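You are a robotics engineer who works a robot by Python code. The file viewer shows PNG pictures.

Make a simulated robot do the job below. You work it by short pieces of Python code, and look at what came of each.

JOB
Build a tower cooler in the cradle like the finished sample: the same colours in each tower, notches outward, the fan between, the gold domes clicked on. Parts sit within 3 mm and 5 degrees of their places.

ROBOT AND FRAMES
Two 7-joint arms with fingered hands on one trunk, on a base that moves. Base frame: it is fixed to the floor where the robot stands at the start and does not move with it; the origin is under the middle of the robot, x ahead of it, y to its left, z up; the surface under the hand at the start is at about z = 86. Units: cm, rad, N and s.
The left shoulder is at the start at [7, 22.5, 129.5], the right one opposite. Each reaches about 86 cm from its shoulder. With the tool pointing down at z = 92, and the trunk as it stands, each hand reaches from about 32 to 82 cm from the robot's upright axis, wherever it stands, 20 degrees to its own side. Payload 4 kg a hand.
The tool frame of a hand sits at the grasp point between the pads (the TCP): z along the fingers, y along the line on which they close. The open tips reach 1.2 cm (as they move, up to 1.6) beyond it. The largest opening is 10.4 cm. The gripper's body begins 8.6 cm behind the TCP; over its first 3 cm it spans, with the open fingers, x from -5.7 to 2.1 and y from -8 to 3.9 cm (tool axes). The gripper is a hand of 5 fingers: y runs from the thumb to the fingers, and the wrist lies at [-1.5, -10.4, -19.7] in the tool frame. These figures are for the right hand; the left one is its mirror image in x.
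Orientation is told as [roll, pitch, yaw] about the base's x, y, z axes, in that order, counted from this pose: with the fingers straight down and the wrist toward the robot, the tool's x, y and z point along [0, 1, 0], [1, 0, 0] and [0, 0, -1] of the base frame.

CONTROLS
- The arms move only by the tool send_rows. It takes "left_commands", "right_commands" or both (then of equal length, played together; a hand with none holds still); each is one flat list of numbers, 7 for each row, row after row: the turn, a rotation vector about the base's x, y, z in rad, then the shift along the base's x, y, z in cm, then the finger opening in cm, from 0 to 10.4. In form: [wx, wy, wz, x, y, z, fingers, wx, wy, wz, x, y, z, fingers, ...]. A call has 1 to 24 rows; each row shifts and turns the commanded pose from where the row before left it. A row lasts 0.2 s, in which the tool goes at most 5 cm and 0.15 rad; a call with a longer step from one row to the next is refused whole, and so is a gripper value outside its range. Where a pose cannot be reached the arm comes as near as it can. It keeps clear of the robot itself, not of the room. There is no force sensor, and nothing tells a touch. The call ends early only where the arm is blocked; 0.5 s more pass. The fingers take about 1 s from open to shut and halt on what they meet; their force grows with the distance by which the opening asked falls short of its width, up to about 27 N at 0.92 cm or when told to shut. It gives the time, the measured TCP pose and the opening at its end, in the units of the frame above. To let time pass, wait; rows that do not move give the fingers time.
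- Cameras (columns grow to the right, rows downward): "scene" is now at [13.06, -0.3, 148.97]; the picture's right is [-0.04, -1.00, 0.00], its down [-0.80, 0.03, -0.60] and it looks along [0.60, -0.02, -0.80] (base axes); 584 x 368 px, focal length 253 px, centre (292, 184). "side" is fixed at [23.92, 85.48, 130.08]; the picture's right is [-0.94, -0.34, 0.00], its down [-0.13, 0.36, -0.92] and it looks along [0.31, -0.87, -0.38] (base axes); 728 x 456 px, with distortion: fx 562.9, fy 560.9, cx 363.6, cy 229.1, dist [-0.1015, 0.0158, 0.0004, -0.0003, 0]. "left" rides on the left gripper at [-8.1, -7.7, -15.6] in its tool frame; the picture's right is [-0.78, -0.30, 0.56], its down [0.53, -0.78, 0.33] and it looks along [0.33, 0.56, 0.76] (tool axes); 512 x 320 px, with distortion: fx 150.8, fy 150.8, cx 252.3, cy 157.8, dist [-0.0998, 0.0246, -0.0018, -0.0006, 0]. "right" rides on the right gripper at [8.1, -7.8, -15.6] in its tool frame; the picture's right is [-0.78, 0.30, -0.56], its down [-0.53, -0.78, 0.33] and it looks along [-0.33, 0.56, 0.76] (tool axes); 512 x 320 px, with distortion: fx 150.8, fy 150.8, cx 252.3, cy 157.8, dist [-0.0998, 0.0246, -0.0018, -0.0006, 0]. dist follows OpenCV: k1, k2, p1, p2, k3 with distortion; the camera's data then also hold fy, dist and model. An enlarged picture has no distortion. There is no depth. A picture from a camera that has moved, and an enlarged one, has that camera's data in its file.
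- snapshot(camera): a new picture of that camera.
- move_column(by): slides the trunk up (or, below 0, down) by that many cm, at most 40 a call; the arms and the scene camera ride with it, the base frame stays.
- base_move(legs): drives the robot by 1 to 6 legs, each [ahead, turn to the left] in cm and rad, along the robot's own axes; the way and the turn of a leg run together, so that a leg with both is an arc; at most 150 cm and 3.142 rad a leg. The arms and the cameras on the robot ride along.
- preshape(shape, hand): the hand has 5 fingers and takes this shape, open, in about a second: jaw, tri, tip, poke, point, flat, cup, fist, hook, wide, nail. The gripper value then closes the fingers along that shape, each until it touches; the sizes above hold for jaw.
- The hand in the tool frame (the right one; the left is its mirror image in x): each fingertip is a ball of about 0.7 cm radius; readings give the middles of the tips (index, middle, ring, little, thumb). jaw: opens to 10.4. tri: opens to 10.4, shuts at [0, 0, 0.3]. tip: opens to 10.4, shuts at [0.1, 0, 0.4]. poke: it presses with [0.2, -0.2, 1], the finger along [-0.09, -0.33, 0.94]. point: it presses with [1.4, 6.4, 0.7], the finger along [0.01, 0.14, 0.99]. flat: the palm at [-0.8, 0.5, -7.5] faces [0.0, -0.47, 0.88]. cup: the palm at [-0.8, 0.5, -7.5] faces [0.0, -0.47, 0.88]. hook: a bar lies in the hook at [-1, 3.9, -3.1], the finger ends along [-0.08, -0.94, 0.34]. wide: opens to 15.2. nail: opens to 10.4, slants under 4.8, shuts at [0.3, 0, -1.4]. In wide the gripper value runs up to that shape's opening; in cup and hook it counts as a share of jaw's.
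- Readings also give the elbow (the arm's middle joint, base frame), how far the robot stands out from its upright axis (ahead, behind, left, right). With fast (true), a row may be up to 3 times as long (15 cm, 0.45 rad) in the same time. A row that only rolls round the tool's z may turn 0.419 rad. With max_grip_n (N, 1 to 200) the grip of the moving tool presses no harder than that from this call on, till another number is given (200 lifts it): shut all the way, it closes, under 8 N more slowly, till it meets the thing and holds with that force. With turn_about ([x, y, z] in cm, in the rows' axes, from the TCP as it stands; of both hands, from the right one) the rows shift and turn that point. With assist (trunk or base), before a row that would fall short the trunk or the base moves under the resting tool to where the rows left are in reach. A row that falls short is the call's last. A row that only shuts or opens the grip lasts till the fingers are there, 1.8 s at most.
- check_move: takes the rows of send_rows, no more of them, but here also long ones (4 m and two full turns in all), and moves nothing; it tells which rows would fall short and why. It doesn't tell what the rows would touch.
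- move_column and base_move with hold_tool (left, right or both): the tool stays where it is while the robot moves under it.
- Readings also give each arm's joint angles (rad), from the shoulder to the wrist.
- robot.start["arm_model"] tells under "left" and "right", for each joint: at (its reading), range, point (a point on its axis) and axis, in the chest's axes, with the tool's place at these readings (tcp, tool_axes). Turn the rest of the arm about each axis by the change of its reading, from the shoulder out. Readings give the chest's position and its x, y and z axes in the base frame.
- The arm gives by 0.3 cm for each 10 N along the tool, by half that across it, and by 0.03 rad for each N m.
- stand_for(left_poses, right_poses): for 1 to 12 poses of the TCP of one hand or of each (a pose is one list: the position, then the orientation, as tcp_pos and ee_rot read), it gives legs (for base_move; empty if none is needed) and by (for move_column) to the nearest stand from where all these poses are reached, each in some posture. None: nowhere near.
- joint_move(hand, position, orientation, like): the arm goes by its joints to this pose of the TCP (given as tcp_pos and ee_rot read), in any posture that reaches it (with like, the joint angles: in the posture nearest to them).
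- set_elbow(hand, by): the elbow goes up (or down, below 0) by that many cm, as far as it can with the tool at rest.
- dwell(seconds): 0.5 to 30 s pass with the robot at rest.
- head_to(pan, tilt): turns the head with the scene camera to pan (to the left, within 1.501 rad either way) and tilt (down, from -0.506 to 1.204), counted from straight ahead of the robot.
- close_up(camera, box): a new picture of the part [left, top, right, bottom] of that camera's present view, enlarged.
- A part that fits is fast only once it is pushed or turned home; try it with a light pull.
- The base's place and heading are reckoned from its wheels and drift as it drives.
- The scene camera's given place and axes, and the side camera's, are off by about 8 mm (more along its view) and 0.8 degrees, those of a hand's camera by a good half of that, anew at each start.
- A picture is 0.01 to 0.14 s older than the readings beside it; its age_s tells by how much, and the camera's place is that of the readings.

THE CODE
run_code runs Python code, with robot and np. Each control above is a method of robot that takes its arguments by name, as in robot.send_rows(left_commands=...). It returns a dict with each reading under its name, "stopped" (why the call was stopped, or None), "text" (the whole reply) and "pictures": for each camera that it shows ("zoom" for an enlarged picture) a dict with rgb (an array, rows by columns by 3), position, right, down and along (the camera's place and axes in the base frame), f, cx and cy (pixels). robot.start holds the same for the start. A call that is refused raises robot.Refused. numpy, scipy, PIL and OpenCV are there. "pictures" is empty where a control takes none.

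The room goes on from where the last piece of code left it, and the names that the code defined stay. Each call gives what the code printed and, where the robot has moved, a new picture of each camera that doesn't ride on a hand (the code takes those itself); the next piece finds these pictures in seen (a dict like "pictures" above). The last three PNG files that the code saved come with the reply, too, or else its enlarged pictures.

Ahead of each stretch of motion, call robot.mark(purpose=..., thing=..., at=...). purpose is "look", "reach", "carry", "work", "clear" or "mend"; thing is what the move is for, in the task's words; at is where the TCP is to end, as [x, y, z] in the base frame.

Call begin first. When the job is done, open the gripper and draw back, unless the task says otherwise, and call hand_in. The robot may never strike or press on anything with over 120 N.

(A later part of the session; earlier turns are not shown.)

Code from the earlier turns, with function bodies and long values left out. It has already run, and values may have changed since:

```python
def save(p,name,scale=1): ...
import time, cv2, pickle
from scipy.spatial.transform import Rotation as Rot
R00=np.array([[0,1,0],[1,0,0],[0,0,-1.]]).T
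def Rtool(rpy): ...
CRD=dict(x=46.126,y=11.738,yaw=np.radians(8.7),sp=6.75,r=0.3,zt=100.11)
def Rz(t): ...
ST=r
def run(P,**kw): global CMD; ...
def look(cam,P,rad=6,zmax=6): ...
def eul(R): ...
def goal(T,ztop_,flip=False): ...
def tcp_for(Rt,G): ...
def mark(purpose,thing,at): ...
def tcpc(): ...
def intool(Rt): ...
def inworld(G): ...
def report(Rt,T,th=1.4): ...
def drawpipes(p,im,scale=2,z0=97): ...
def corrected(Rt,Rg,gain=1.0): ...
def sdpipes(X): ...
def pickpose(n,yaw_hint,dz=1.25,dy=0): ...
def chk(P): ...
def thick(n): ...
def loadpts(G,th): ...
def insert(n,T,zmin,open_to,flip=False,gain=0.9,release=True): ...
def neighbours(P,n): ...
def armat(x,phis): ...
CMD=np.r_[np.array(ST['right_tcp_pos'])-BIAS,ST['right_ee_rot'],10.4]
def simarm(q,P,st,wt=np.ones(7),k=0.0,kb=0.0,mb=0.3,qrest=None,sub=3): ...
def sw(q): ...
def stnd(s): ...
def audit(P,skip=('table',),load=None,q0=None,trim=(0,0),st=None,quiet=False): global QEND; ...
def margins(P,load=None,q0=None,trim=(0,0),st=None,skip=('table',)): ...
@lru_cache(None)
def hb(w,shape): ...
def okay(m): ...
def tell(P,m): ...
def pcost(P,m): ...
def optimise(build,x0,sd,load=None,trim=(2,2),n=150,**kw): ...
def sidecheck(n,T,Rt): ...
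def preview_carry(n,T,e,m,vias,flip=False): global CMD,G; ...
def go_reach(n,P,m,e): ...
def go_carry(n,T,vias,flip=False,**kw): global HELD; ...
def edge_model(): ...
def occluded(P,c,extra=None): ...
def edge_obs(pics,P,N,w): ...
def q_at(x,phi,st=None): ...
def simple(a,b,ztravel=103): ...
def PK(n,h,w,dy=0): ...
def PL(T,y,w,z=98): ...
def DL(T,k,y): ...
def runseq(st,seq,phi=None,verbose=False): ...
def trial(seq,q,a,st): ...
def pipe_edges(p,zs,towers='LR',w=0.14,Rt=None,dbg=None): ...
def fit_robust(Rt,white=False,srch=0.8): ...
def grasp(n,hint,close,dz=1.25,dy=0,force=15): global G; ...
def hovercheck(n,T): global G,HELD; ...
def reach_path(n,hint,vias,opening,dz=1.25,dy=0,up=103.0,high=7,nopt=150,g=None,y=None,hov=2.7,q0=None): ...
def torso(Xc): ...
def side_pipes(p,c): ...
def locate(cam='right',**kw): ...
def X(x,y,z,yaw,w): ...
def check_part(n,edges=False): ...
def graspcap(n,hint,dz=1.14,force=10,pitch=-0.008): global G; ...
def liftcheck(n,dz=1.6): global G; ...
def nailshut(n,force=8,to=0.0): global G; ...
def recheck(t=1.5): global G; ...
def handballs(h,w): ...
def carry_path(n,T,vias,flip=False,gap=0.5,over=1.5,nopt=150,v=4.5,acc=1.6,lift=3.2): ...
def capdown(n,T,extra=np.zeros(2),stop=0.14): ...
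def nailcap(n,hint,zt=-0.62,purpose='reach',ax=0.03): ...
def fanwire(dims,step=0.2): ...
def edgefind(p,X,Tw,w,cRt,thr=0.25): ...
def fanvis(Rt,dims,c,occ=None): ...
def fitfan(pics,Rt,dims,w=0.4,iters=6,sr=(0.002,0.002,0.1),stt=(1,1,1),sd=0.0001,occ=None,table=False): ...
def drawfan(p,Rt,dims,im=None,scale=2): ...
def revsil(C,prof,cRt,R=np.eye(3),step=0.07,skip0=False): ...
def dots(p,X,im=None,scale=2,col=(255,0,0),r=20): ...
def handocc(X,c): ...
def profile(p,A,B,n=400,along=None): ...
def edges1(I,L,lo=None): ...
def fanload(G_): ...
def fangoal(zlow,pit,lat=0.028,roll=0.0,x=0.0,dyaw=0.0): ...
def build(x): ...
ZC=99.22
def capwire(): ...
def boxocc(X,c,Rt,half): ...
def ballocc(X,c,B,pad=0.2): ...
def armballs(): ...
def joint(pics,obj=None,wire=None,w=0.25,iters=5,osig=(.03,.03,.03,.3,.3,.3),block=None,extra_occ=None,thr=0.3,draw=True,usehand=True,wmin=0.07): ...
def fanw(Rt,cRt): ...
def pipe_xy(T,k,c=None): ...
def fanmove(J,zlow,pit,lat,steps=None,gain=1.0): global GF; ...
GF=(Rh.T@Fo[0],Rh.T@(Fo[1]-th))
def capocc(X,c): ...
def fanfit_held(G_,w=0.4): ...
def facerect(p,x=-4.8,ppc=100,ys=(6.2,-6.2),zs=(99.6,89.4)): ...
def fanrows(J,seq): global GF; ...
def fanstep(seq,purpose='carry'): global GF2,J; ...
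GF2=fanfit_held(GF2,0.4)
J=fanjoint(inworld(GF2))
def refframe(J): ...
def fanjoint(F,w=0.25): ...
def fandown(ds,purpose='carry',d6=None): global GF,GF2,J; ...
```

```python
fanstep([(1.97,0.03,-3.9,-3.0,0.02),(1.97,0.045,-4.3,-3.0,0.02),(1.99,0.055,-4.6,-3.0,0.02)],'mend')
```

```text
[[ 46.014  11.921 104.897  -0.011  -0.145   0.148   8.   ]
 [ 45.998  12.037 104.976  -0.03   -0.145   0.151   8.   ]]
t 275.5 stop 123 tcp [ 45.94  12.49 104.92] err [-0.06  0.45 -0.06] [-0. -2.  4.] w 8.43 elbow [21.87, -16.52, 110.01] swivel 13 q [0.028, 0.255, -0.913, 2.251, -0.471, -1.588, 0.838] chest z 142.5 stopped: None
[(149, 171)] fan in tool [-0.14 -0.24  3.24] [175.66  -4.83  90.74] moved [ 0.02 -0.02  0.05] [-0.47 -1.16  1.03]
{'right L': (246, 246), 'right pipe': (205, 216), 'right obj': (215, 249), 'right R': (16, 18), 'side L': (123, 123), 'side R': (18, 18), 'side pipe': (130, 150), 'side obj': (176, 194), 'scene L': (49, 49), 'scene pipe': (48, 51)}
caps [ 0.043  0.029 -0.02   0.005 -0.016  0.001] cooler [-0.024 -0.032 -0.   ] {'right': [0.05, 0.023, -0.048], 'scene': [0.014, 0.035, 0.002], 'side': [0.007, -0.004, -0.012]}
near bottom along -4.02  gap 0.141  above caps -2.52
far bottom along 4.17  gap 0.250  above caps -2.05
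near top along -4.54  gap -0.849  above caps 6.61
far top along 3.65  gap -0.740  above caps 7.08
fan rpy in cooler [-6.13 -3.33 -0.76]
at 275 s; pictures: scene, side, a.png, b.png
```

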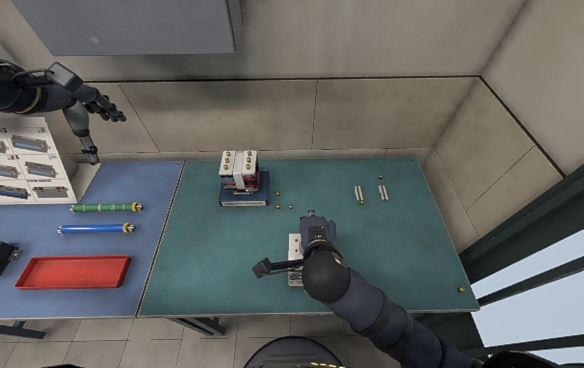

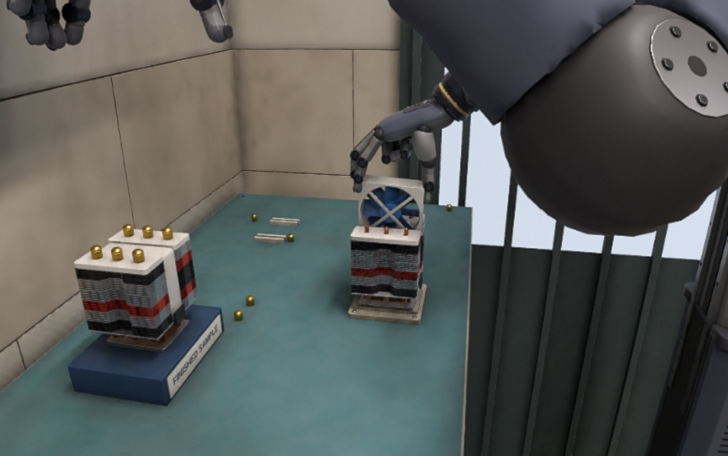

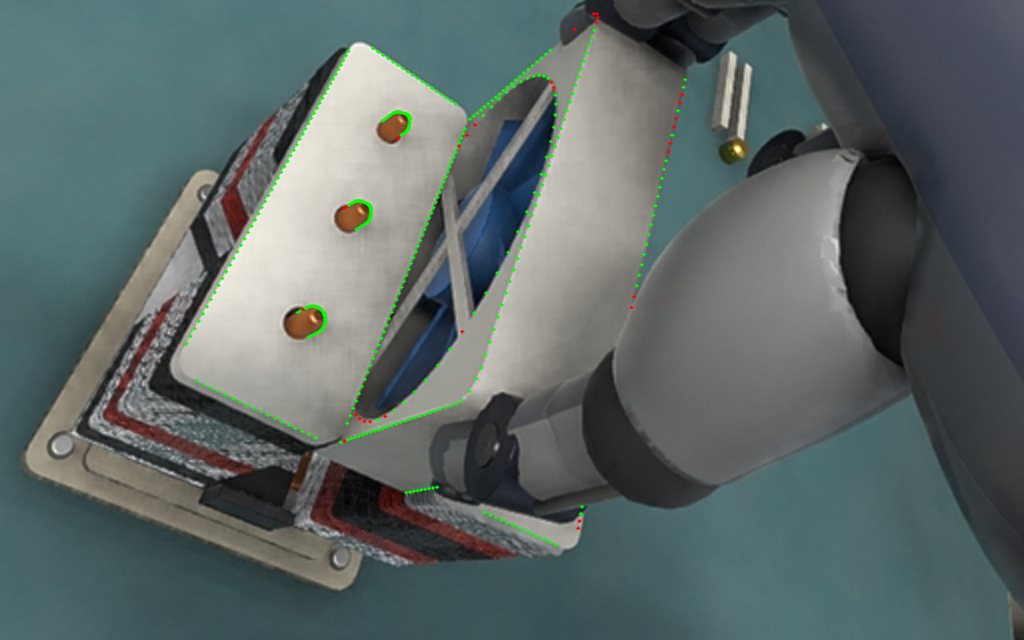

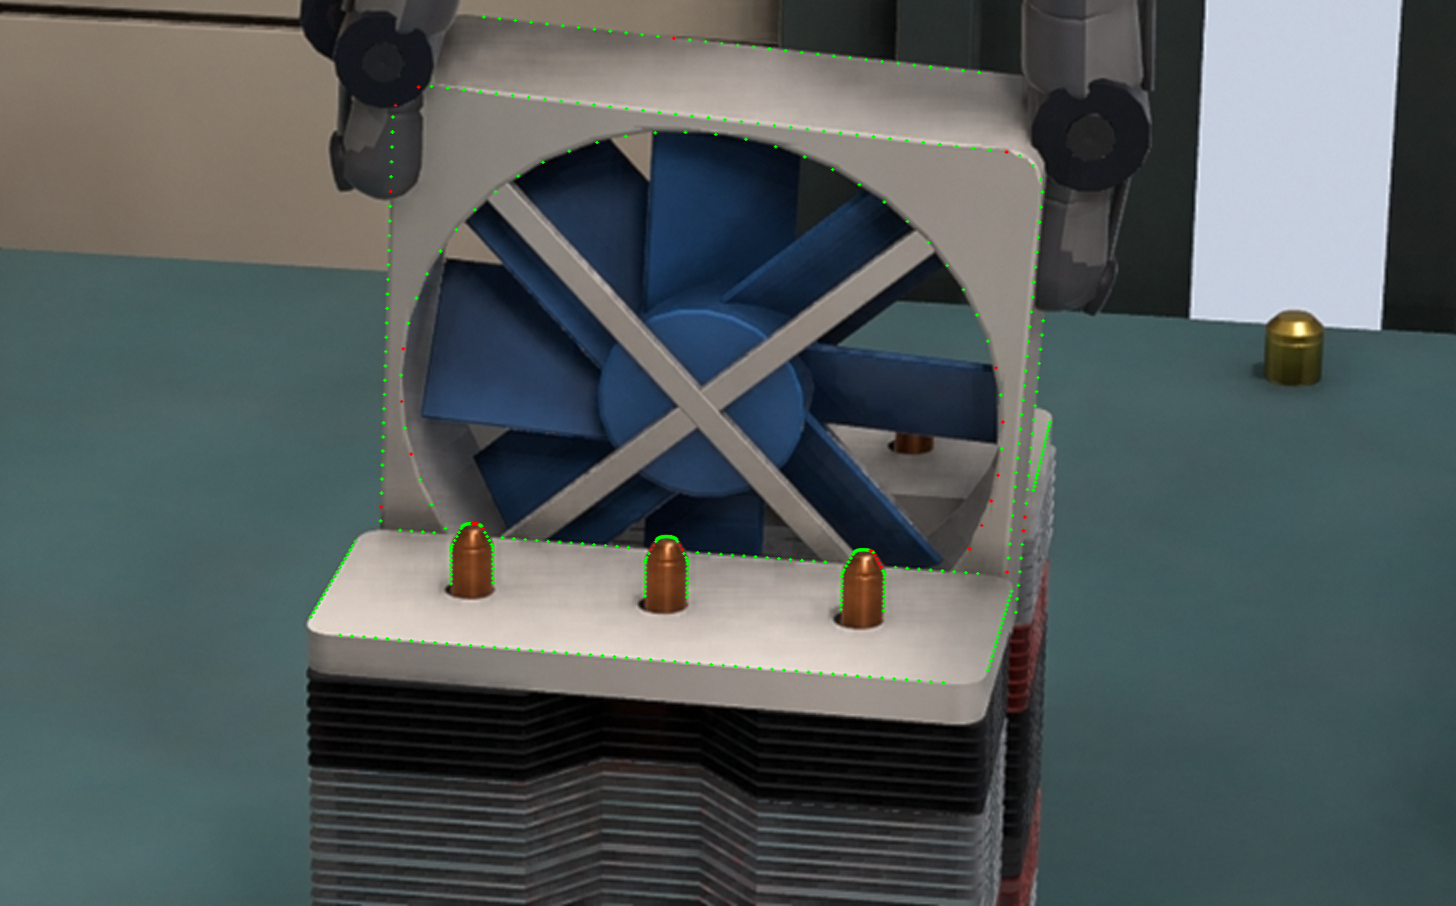

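```python
fanstep([(2.55,0.12,-4.8,-3.3,0.05),(2.62,0.10,-3.4,-3.3,0.04),(2.72,0.08,-2.1,-3.3,0.03),(2.88,0.06,-1.0,-3.3,0.02),(3.05,0.05,-0.4,-3.3,0.0),(3.2,0.05,-0.2,-3.3,0.0)],'carry')
```

```text
[[ 45.998  12.037 104.976  -0.03   -0.145   0.151   8.   ]
 [ 46.047  11.356 104.2     0.074  -0.145   0.155   8.   ]]
t 276.9 stop 124 tcp [ 46.08  11.88 104.31] err [0.03 0.52 0.11] [ 0. -7.  0.] w 8.48 elbow [21.16, -19.08, 110.66] swivel 15 q [-0.023, 0.328, -0.852, 2.281, -0.38, -1.457, 0.894] chest z 142.51 stopped: None
[(144, 162)] fan in tool [-0.15 -0.23  3.27] [176.19  -4.91  90.27] moved [0.01 0.01 0.03] [-0.05  0.6  -0.39]
{'right L': (245, 246), 'right pipe': (202, 208), 'right obj': (226, 250), 'right R': (11, 38), 'side L': (125, 125), 'side R': (12, 18), 'side pipe': (141, 150), 'side obj': (139, 183), 'scene L': (94, 95), 'scene pipe': (76, 81), 'scene obj': (24, 38)}
caps [ 0.032  0.09  -0.001 -0.098  0.066  0.01 ] cooler [-0.021 -0.023 -0.001] {'right': [-0.032, -0.007, -0.053], 'scene': [0.01, 0.021, -0.001], 'side': [0.013, 0.003, -0.023]}
near bottom along -4.02  gap 0.005  above caps -3.06
far bottom along 4.16  gap -0.026  above caps -2.52
near top along -4.63  gap 0.035  above caps 6.12
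far top along 3.55  gap 0.003  above caps 6.66
fan rpy in cooler [ 0.17 -3.78  0.22]
at 277 s; pictures: scene, side, a.png, b.png
```

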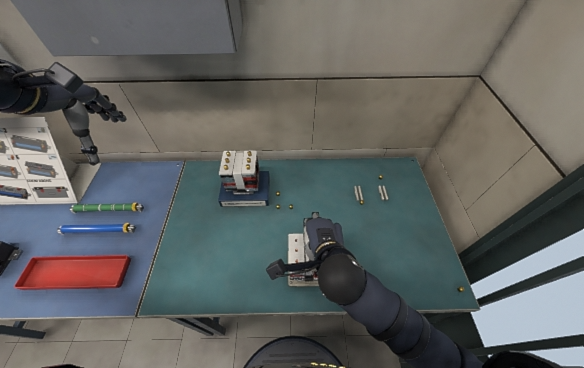

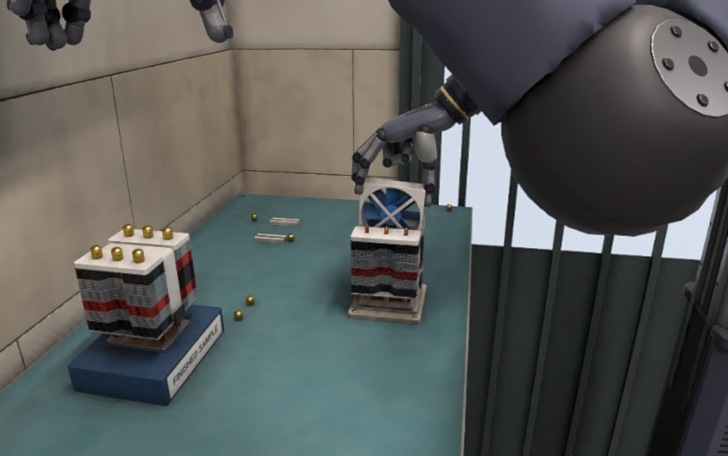

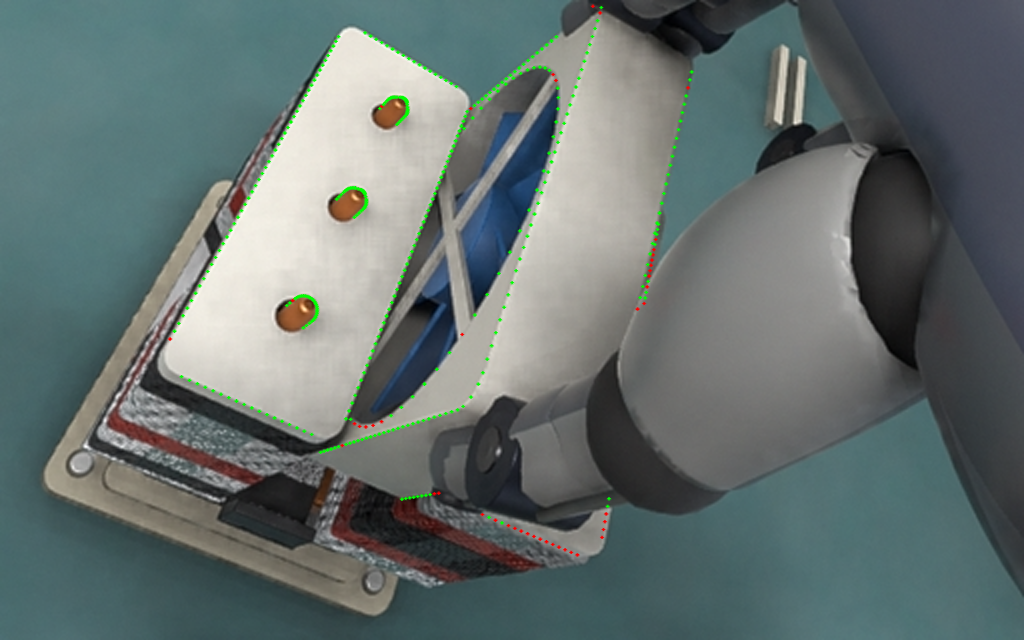

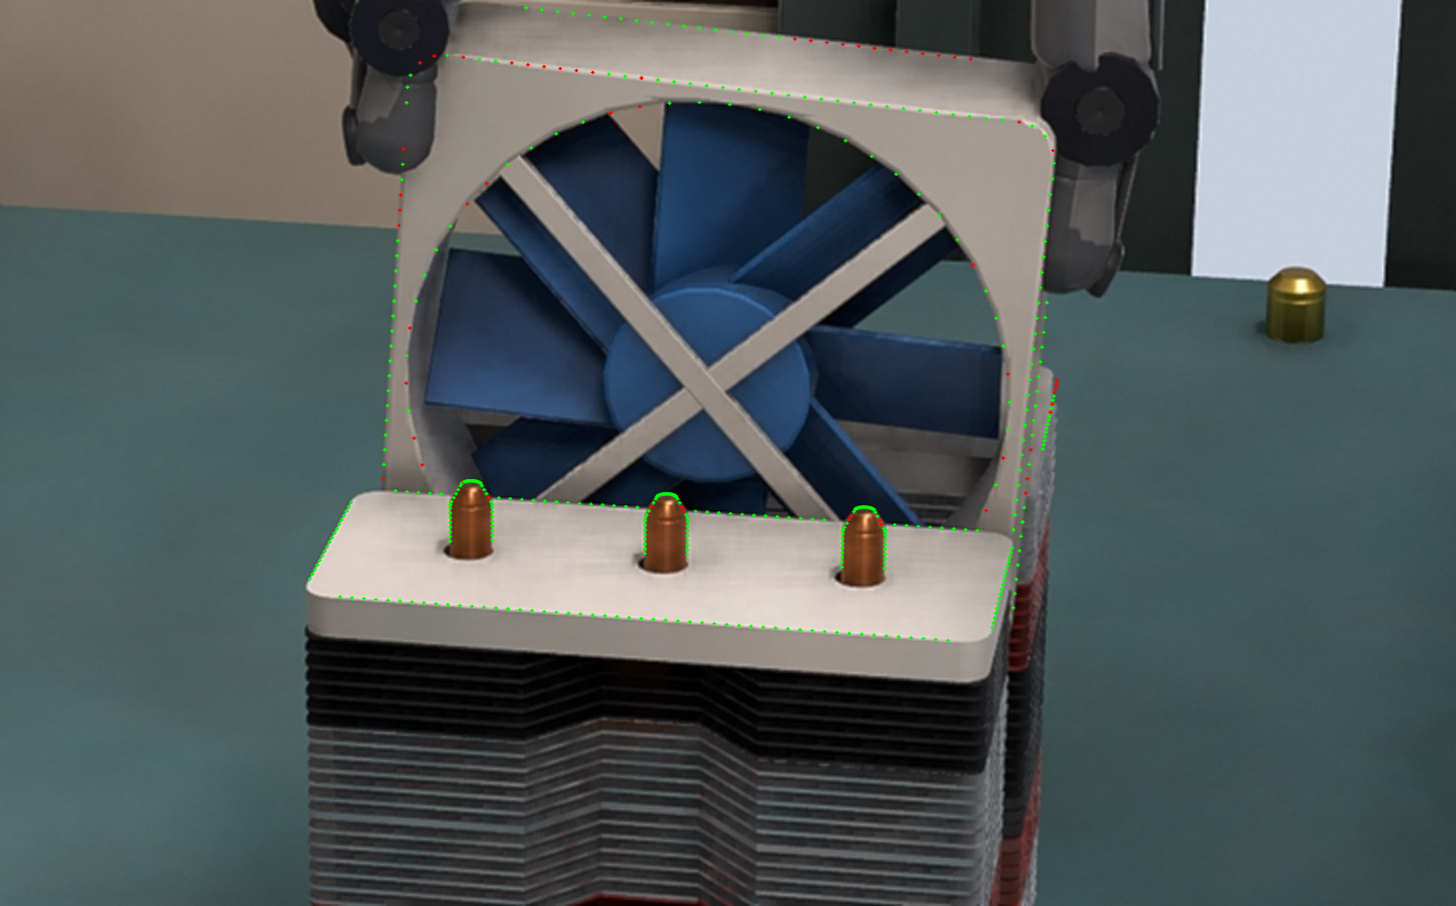

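```python
fanstep([(3.1,0.045,0.1,-3.7,0.03),(3.25,0.06,0.0,-3.7,0.03),(3.55,0.06,0.0,-3.7,0.03),(3.9,0.06,0,-3.7,0.03),(4.2,0.06,0,-3.7,0.03)],'carry')
```

```text
[[ 46.047  11.356 104.2     0.074  -0.145   0.155   8.   ]
 [ 46.022  11.306 103.062   0.071  -0.144   0.151   8.   ]]
t 278.2 stop 125 tcp [ 45.94  11.77 103.  ] err [-0.08  0.46 -0.06] [ 1. -7.  5.] w 8.44 elbow [20.32, -19.52, 110.95] swivel 16 q [-0.03, 0.346, -0.864, 2.253, -0.389, -1.422, 0.925] chest z 142.54 stopped: None
[(146, 164)] fan in tool [-0.14 -0.23  3.26] [176.72  -4.91  89.85] moved [0.01 0.   0.01] [-0.02  0.6  -0.44]
{'right L': (220, 241), 'right pipe': (203, 210), 'right obj': (222, 243), 'right R': (17, 27), 'side L': (126, 126), 'side R': (0, 3), 'side pipe': (127, 150), 'side obj': (134, 181), 'scene L': (107, 107), 'scene pipe': (83, 90), 'scene obj': (62, 79)}
caps [ 0.031  0.087 -0.001  0.    -0.034 -0.002] cooler [-0.016 -0.026 -0.   ] {'right': [0.023, 0.032, -0.011], 'scene': [0.002, 0.03, -0.013], 'side': [0.013, -0.005, -0.011]}
near bottom along -4.14  gap 0.054  above caps -4.31
far bottom along 4.04  gap -0.044  above caps -3.79
near top along -4.73  gap 0.158  above caps 4.87
far top along 3.46  gap 0.060  above caps 5.39
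fan rpy in cooler [ 0.6  -3.65  0.69]
at 278 s; pictures: scene, side, a.png, b.png
```

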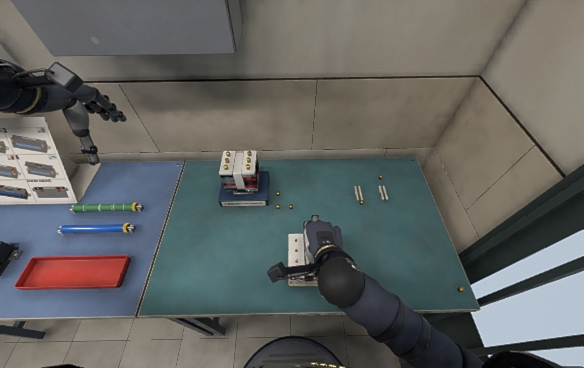

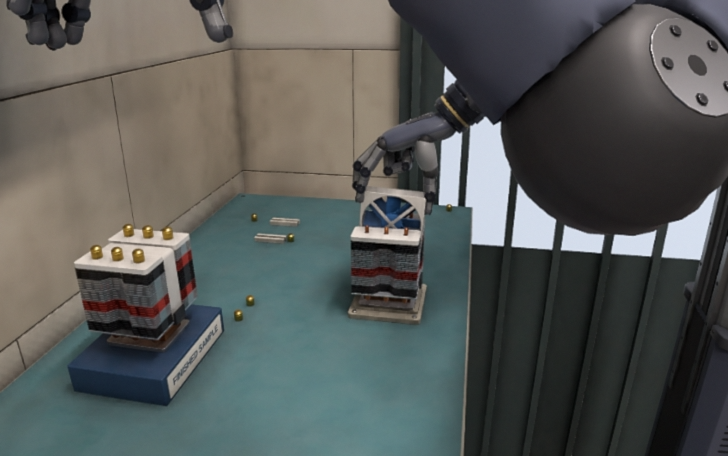

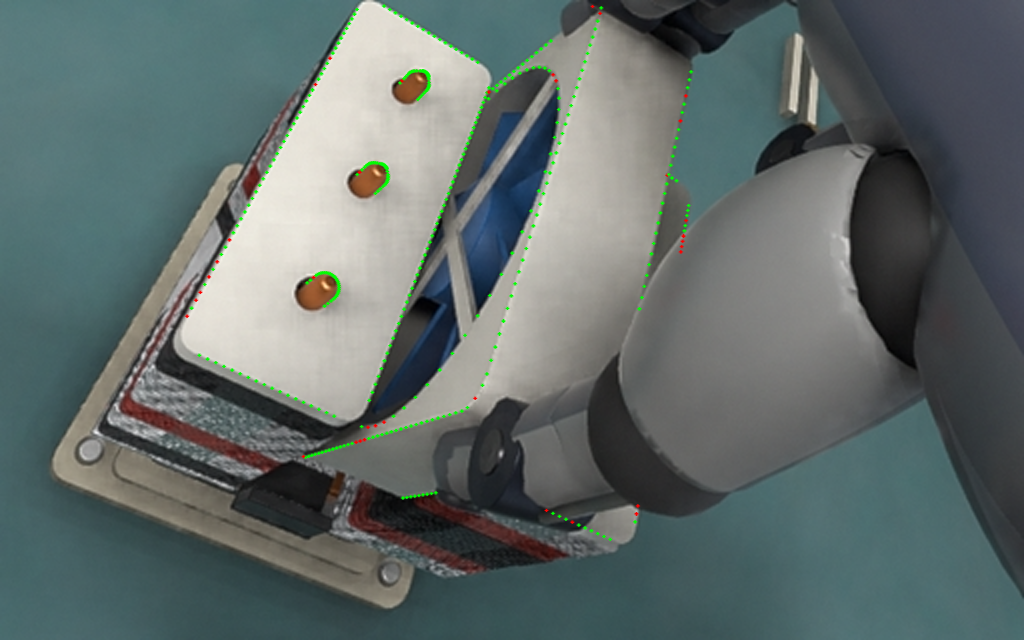

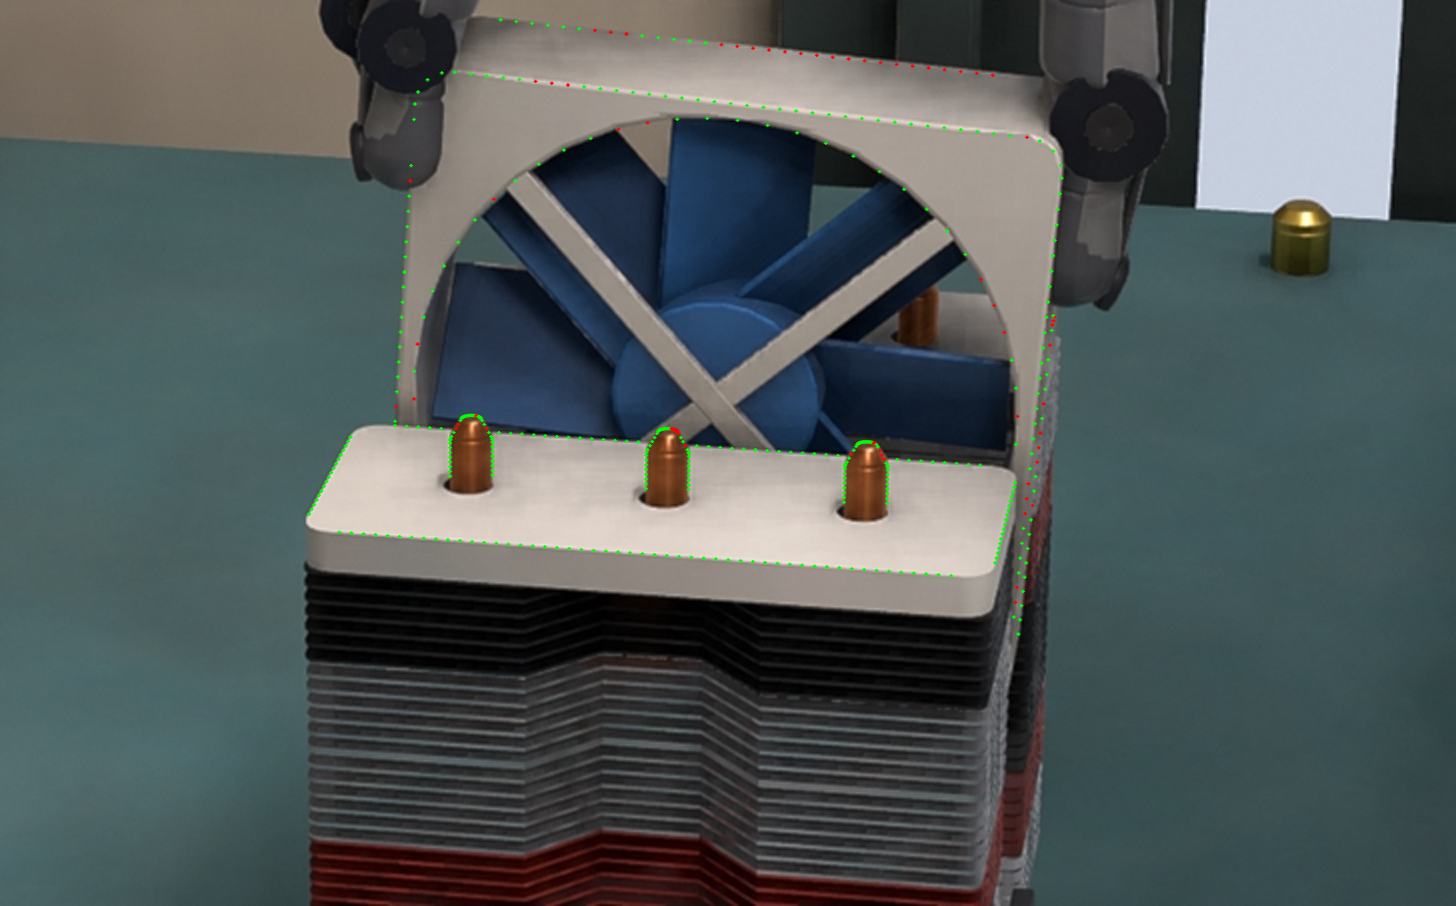

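```python
def fanrows(J,seq,gy=0.5):
    global GF
    Rh,th=J['tcp']; Fo=J['F']['obj']; GF=(Rh.T@Fo[0],Rh.T@(Fo[1]-th)); RL,tL=J['F']['L']; out=[CMD.copy()]; yw=eul(RL.T@Fo[0])[2]*(1-gy)
    for d,g_,ro,pt,al in seq:
        R=RL@Rot.from_euler('xyz',[ro,pt,yw],degrees=True).as_matrix(); a=RL.T@R@[-4.1,1.295,-4.6]; b=RL.T@R@[0,0,-4.6]
        c=tL+RL@[al-b[0],-2-g_-a[1],-d-a[2]]; dR=R@Fo[0].T; t2=c+dR@(th-Fo[1])
        out.append(np.r_[CMD[:3]+(t2-th),Rot.from_matrix(dR@Rtool(CMD[3:6])@R00.T).as_euler('xyz'),CMD[6]])
    return np.array(out)
fanstep([(4.5,0.055,0.35,-3.6,0.05),(4.75,0.055,0.3,-3.6,0.05),(5.05,0.055,0.3,-3.6,0.05),(5.35,0.055,0.3,-3.6,0.05),(5.6,0.055,0.3,-3.6,0.05)],'carry')
```

```text
[[ 46.022  11.306 103.062   0.071  -0.144   0.151   8.   ]
 [ 46.109  11.339 101.776   0.066  -0.143   0.146   8.   ]]
t 279.5 stop 126 tcp [ 45.92  11.87 101.72] err [-0.19  0.53 -0.06] [ 7. -4.  1.] w 8.44 elbow [20.15, -19.43, 110.95] swivel 16 q [-0.04, 0.346, -0.866, 2.215, -0.407, -1.388, 0.948] chest z 142.54 stopped: None
[(129, 147)] fan in tool [-0.14 -0.24  3.24] [176.51  -5.02  89.84] moved [ 0.01 -0.01 -0.  ] [ 0.03 -0.05 -0.01]
{'right L': (180, 225), 'right pipe': (275, 297), 'right obj': (198, 225), 'right R': (18, 24), 'side L': (125, 125), 'side pipe': (139, 150), 'side obj': (137, 154), 'scene L': (113, 113), 'scene pipe': (83, 90), 'scene obj': (17, 30)}
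caps [ 0.026  0.086 -0.001 -0.003 -0.018 -0.001] cooler [-0.022 -0.028 -0.   ] {'right': [0.15, 0.029, 0.033], 'scene': [0.006, 0.034, -0.005], 'side': [0.007, -0.006, -0.022]}
near bottom along -4.00  gap 0.067  above caps -5.55
far bottom along 4.19  gap 0.045  above caps -5.04
near top along -4.57  gap 0.025  above caps 3.64
far top along 3.61  gap 0.003  above caps 4.15
fan rpy in cooler [-0.28 -3.57  0.15]
at 280 s; pictures: scene, side, a.png, b.png
```

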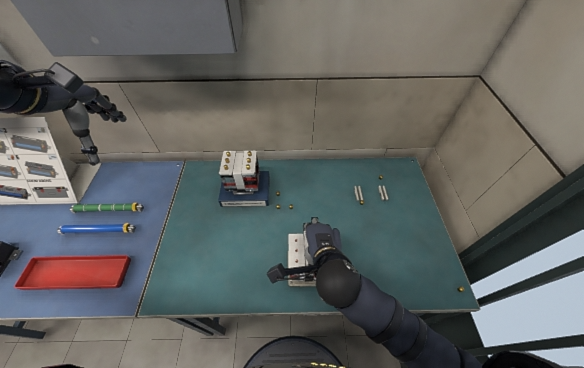

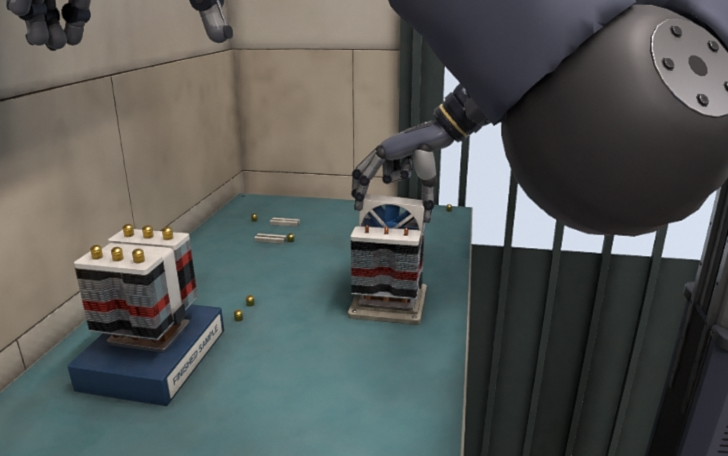

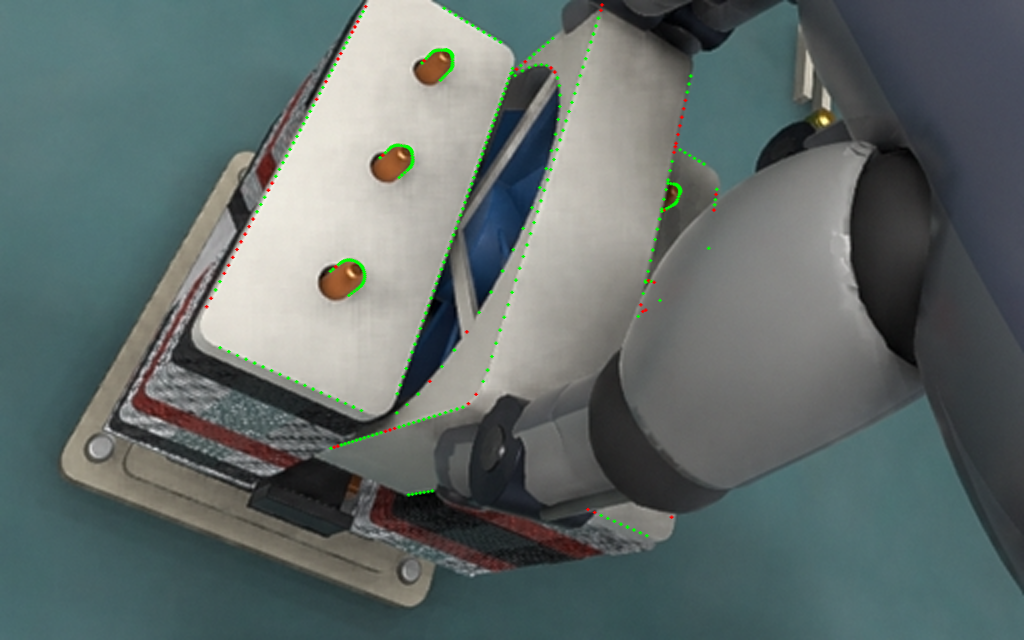

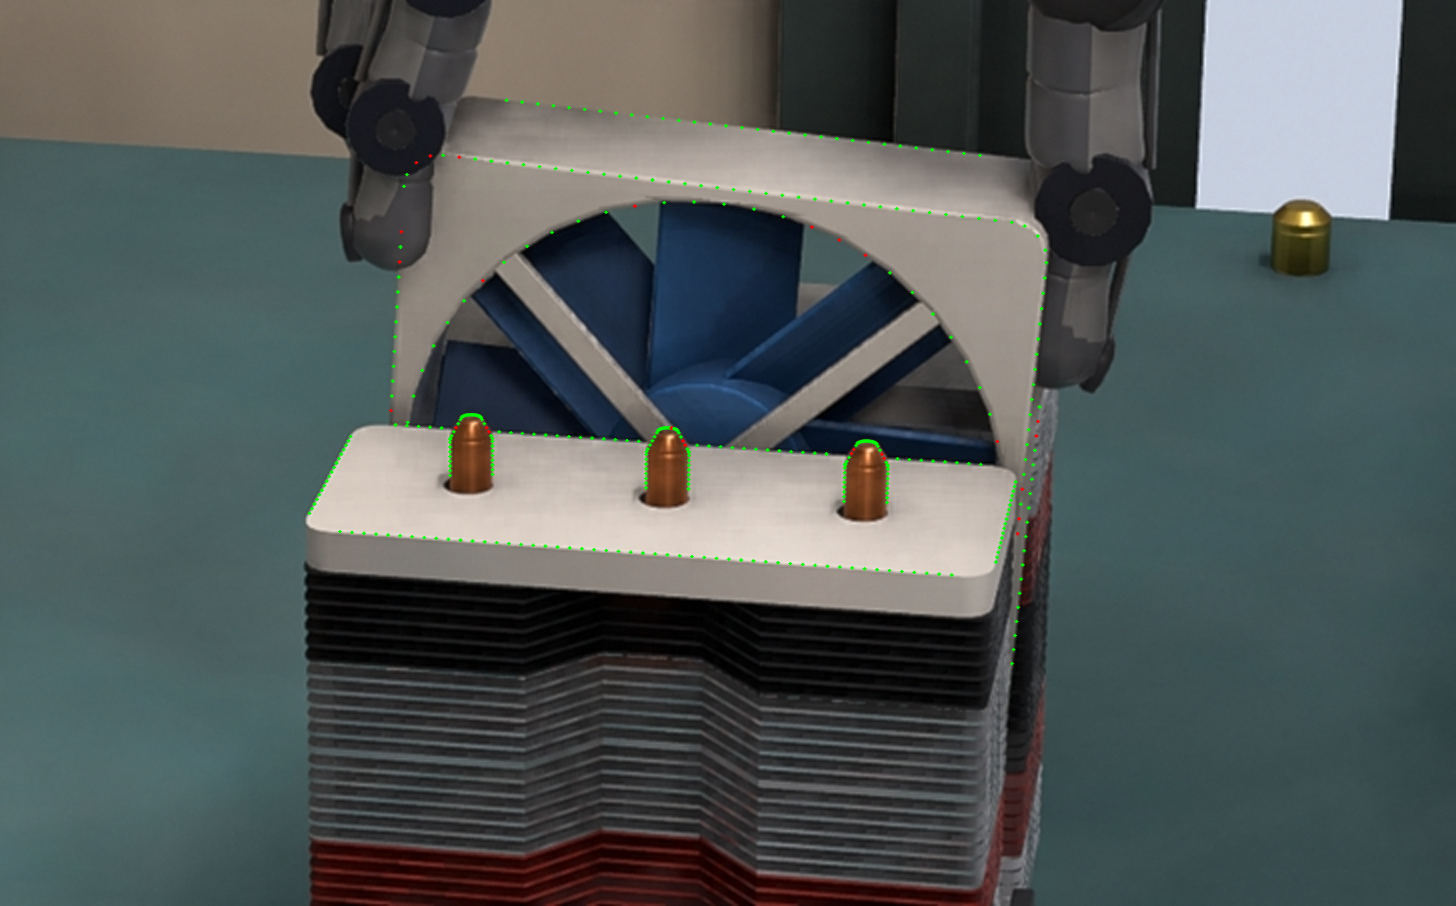

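```python
fanstep([(5.85,0.05,-0.15,-3.5,0.1),(6.1,0.05,-0.1,-3.5,0.1),(6.4,0.05,-0.1,-3.5,0.1),(6.7,0.05,-0.1,-3.4,0.1),(7.0,0.05,-0.1,-3.3,0.1)],'carry')
```

```text
[[ 46.109  11.339 101.776   0.066  -0.143   0.146   8.   ]
 [ 46.149  11.334 100.301   0.069  -0.138   0.144   8.   ]]
t 280.8 stop 127 tcp [ 45.97  11.81 100.25] err [-0.18  0.48 -0.05] [ 4. -2.  3.] w 8.44 elbow [19.81, -19.96, 110.78] swivel 16 q [-0.051, 0.349, -0.862, 2.178, -0.407, -1.347, 0.963] chest z 142.54 stopped: None
[(123, 139)] fan in tool [-0.11 -0.24  3.19] [176.76  -5.04  89.83] moved [ 0.09 -0.04 -0.04] [0.16 0.89 0.09]
{'right L': (186, 214), 'right R': (24, 27), 'right pipe': (291, 305), 'right obj': (201, 221), 'side L': (125, 125), 'side pipe': (135, 150), 'side obj': (125, 148), 'scene L': (117, 117), 'scene pipe': (82, 90), 'scene obj': (21, 30)}
caps [ 0.026  0.084 -0.     0.009  0.005 -0.   ] cooler [-0.025 -0.03  -0.001] {'right': [0.107, 0.051, 0.051], 'scene': [0.012, 0.037, -0.014], 'side': [0.005, -0.009, -0.018]}
near bottom along -4.06  gap 0.051  above caps -6.97
far bottom along 4.13  gap 0.033  above caps -6.53
near top along -4.56  gap 0.071  above caps 2.21
far top along 3.63  gap 0.054  above caps 2.66
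fan rpy in cooler [ 0.12 -3.11  0.12]
at 281 s; pictures: scene, side, a.png, b.png
```

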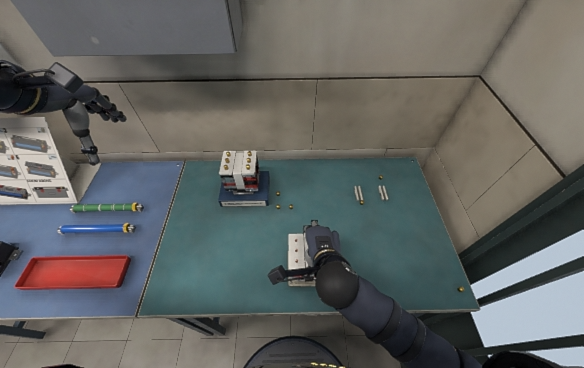

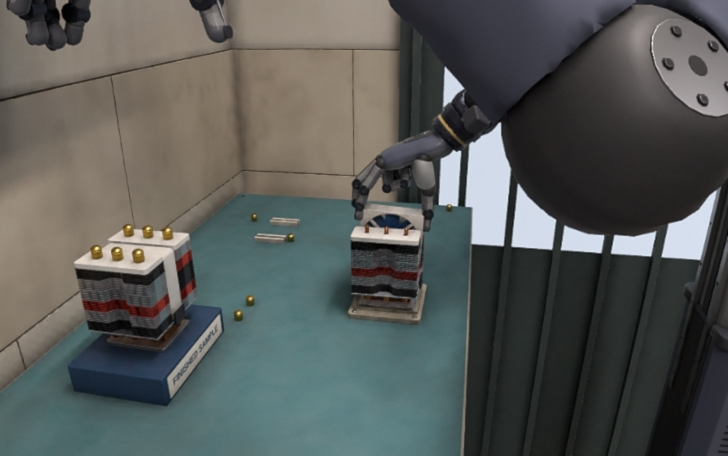

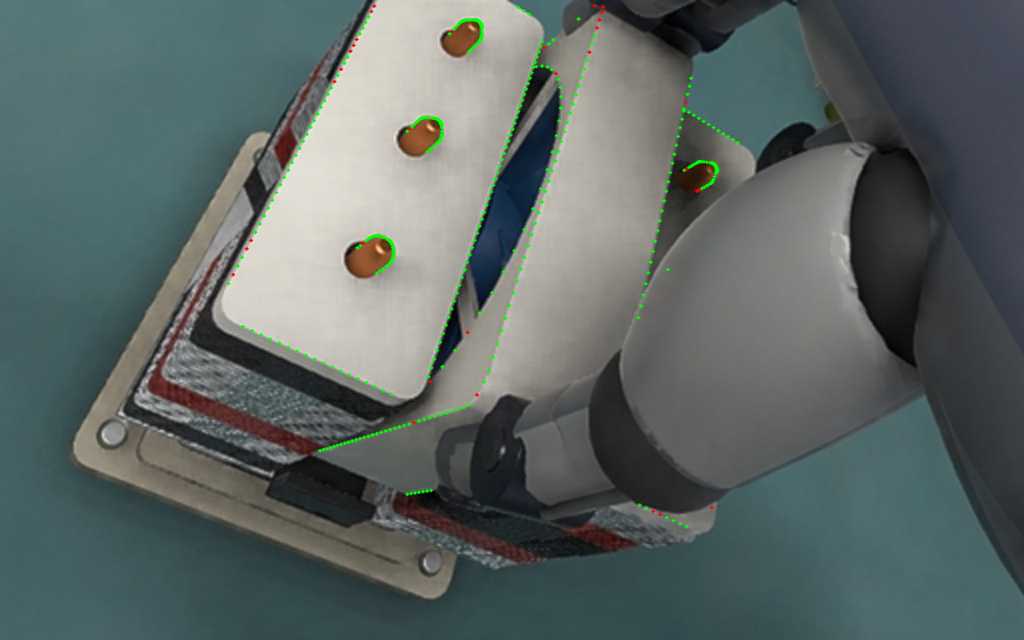

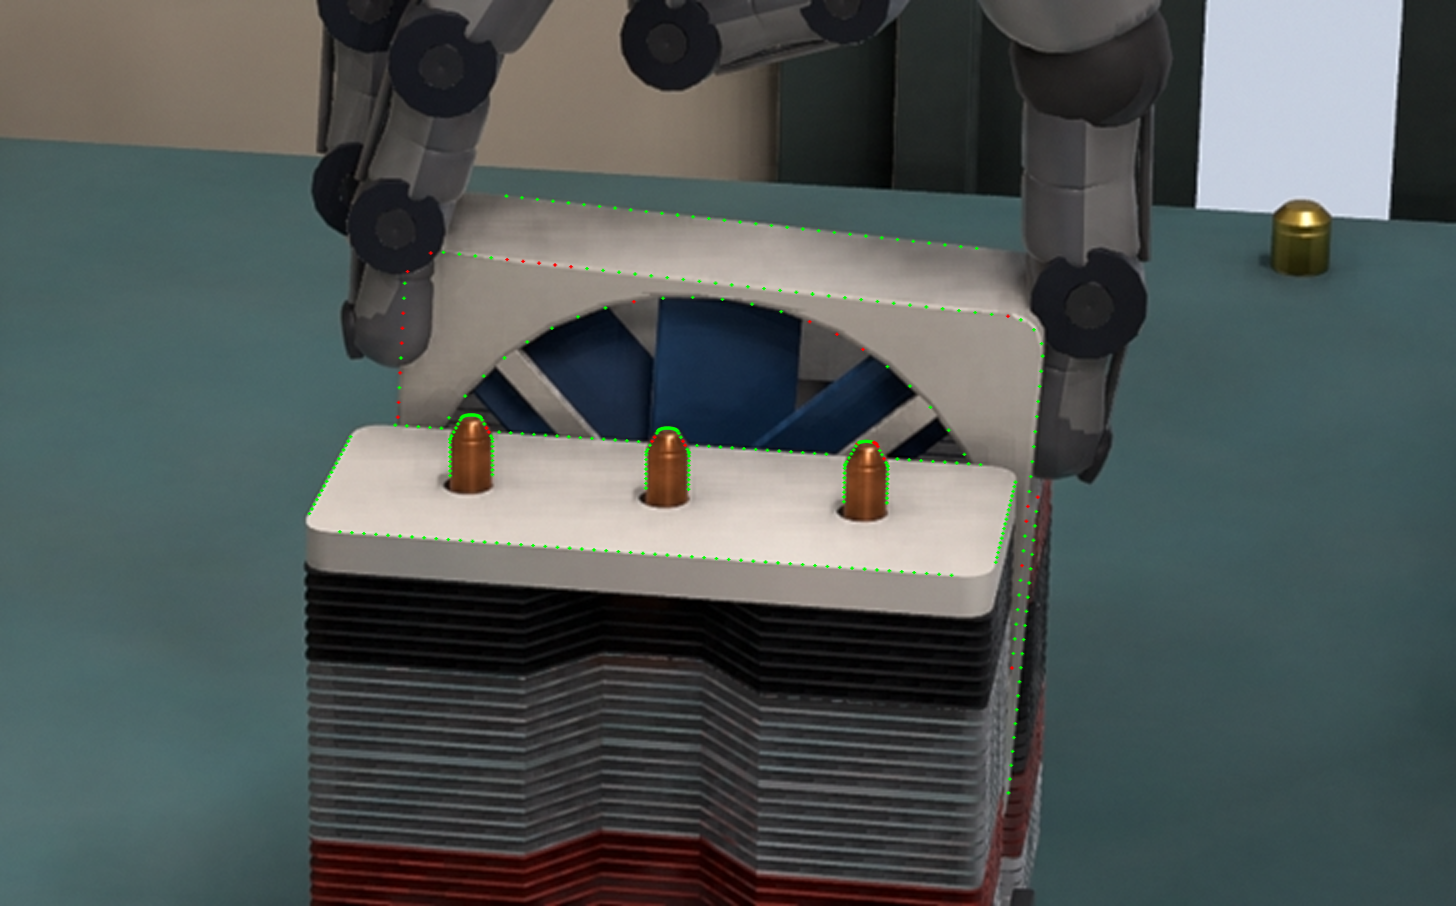

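```python
fanstep([(7.25,0.05,0.0,-3.1,0.08),(7.5,0.05,0,-3.1,0.1),(7.75,0.05,0,-3.0,0.1),(7.85,0.05,0,-2.0,0.1),(7.92,0.05,0,-1.0,0.08),(8.0,0.05,0,-0.3,0.05)],'carry'); print(ST['right_fingertips'])
save(look('scene',[CRD['x']-4,CRD['y'],95],rad=3),'c.png',2)
```

```text
[[ 46.149  11.334 100.301   0.069  -0.138   0.144   8.   ]
 [ 46.542  11.408  99.09    0.066  -0.089   0.143   8.   ]]
t 282.4 stop 128 tcp [46.4  12.01 99.  ] err [-0.14  0.6  -0.09] [ 6. -1.  5.] w 8.45 elbow [20.7, -19.7, 110.71] swivel 17 q [-0.031, 0.337, -0.843, 2.135, -0.344, -1.351, 0.948] chest z 142.54 stopped: None
[(87, 91)] fan in tool [-0.12 -0.24  3.17] [175.8   -4.47  90.53] moved [ 0.06 -0.03 -0.07] [-0.4  -0.47  0.59]
{'right L': (202, 206), 'right R': (40, 41), 'right pipe': (226, 240), 'right obj': (161, 173), 'side L': (123, 126), 'side R': (31, 31), 'side pipe': (253, 282), 'side obj': (98, 112), 'scene L': (104, 104), 'scene pipe': (83, 89), 'scene obj': (31, 37)}
caps [ 0.031  0.064  0.007  0.006 -0.102 -0.003] cooler [-0.016 -0.021 -0.   ] {'right': [0.075, -0.07, 0.014], 'scene': [0.004, 0.024, -0.001], 'side': [0.007, 0.002, -0.011]}
near bottom along -4.02  gap 0.024  above caps -8.12
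far bottom along 4.18  gap 0.116  above caps -8.02
near top along -4.13  gap -0.039  above caps 1.08
far top along 4.07  gap 0.053  above caps 1.18
fan rpy in cooler [-0.39 -0.68 -0.64]
[[0.87, 4.83, 0.38], [-0.97, 4.72, 0.44], [-2.51, -0.4, -6.47], [-3.67, -0.68, -7.11], [0.1, -4.83, 0.34]]
at 282 s; pictures: scene, side, a.png, b.png, c.png
```

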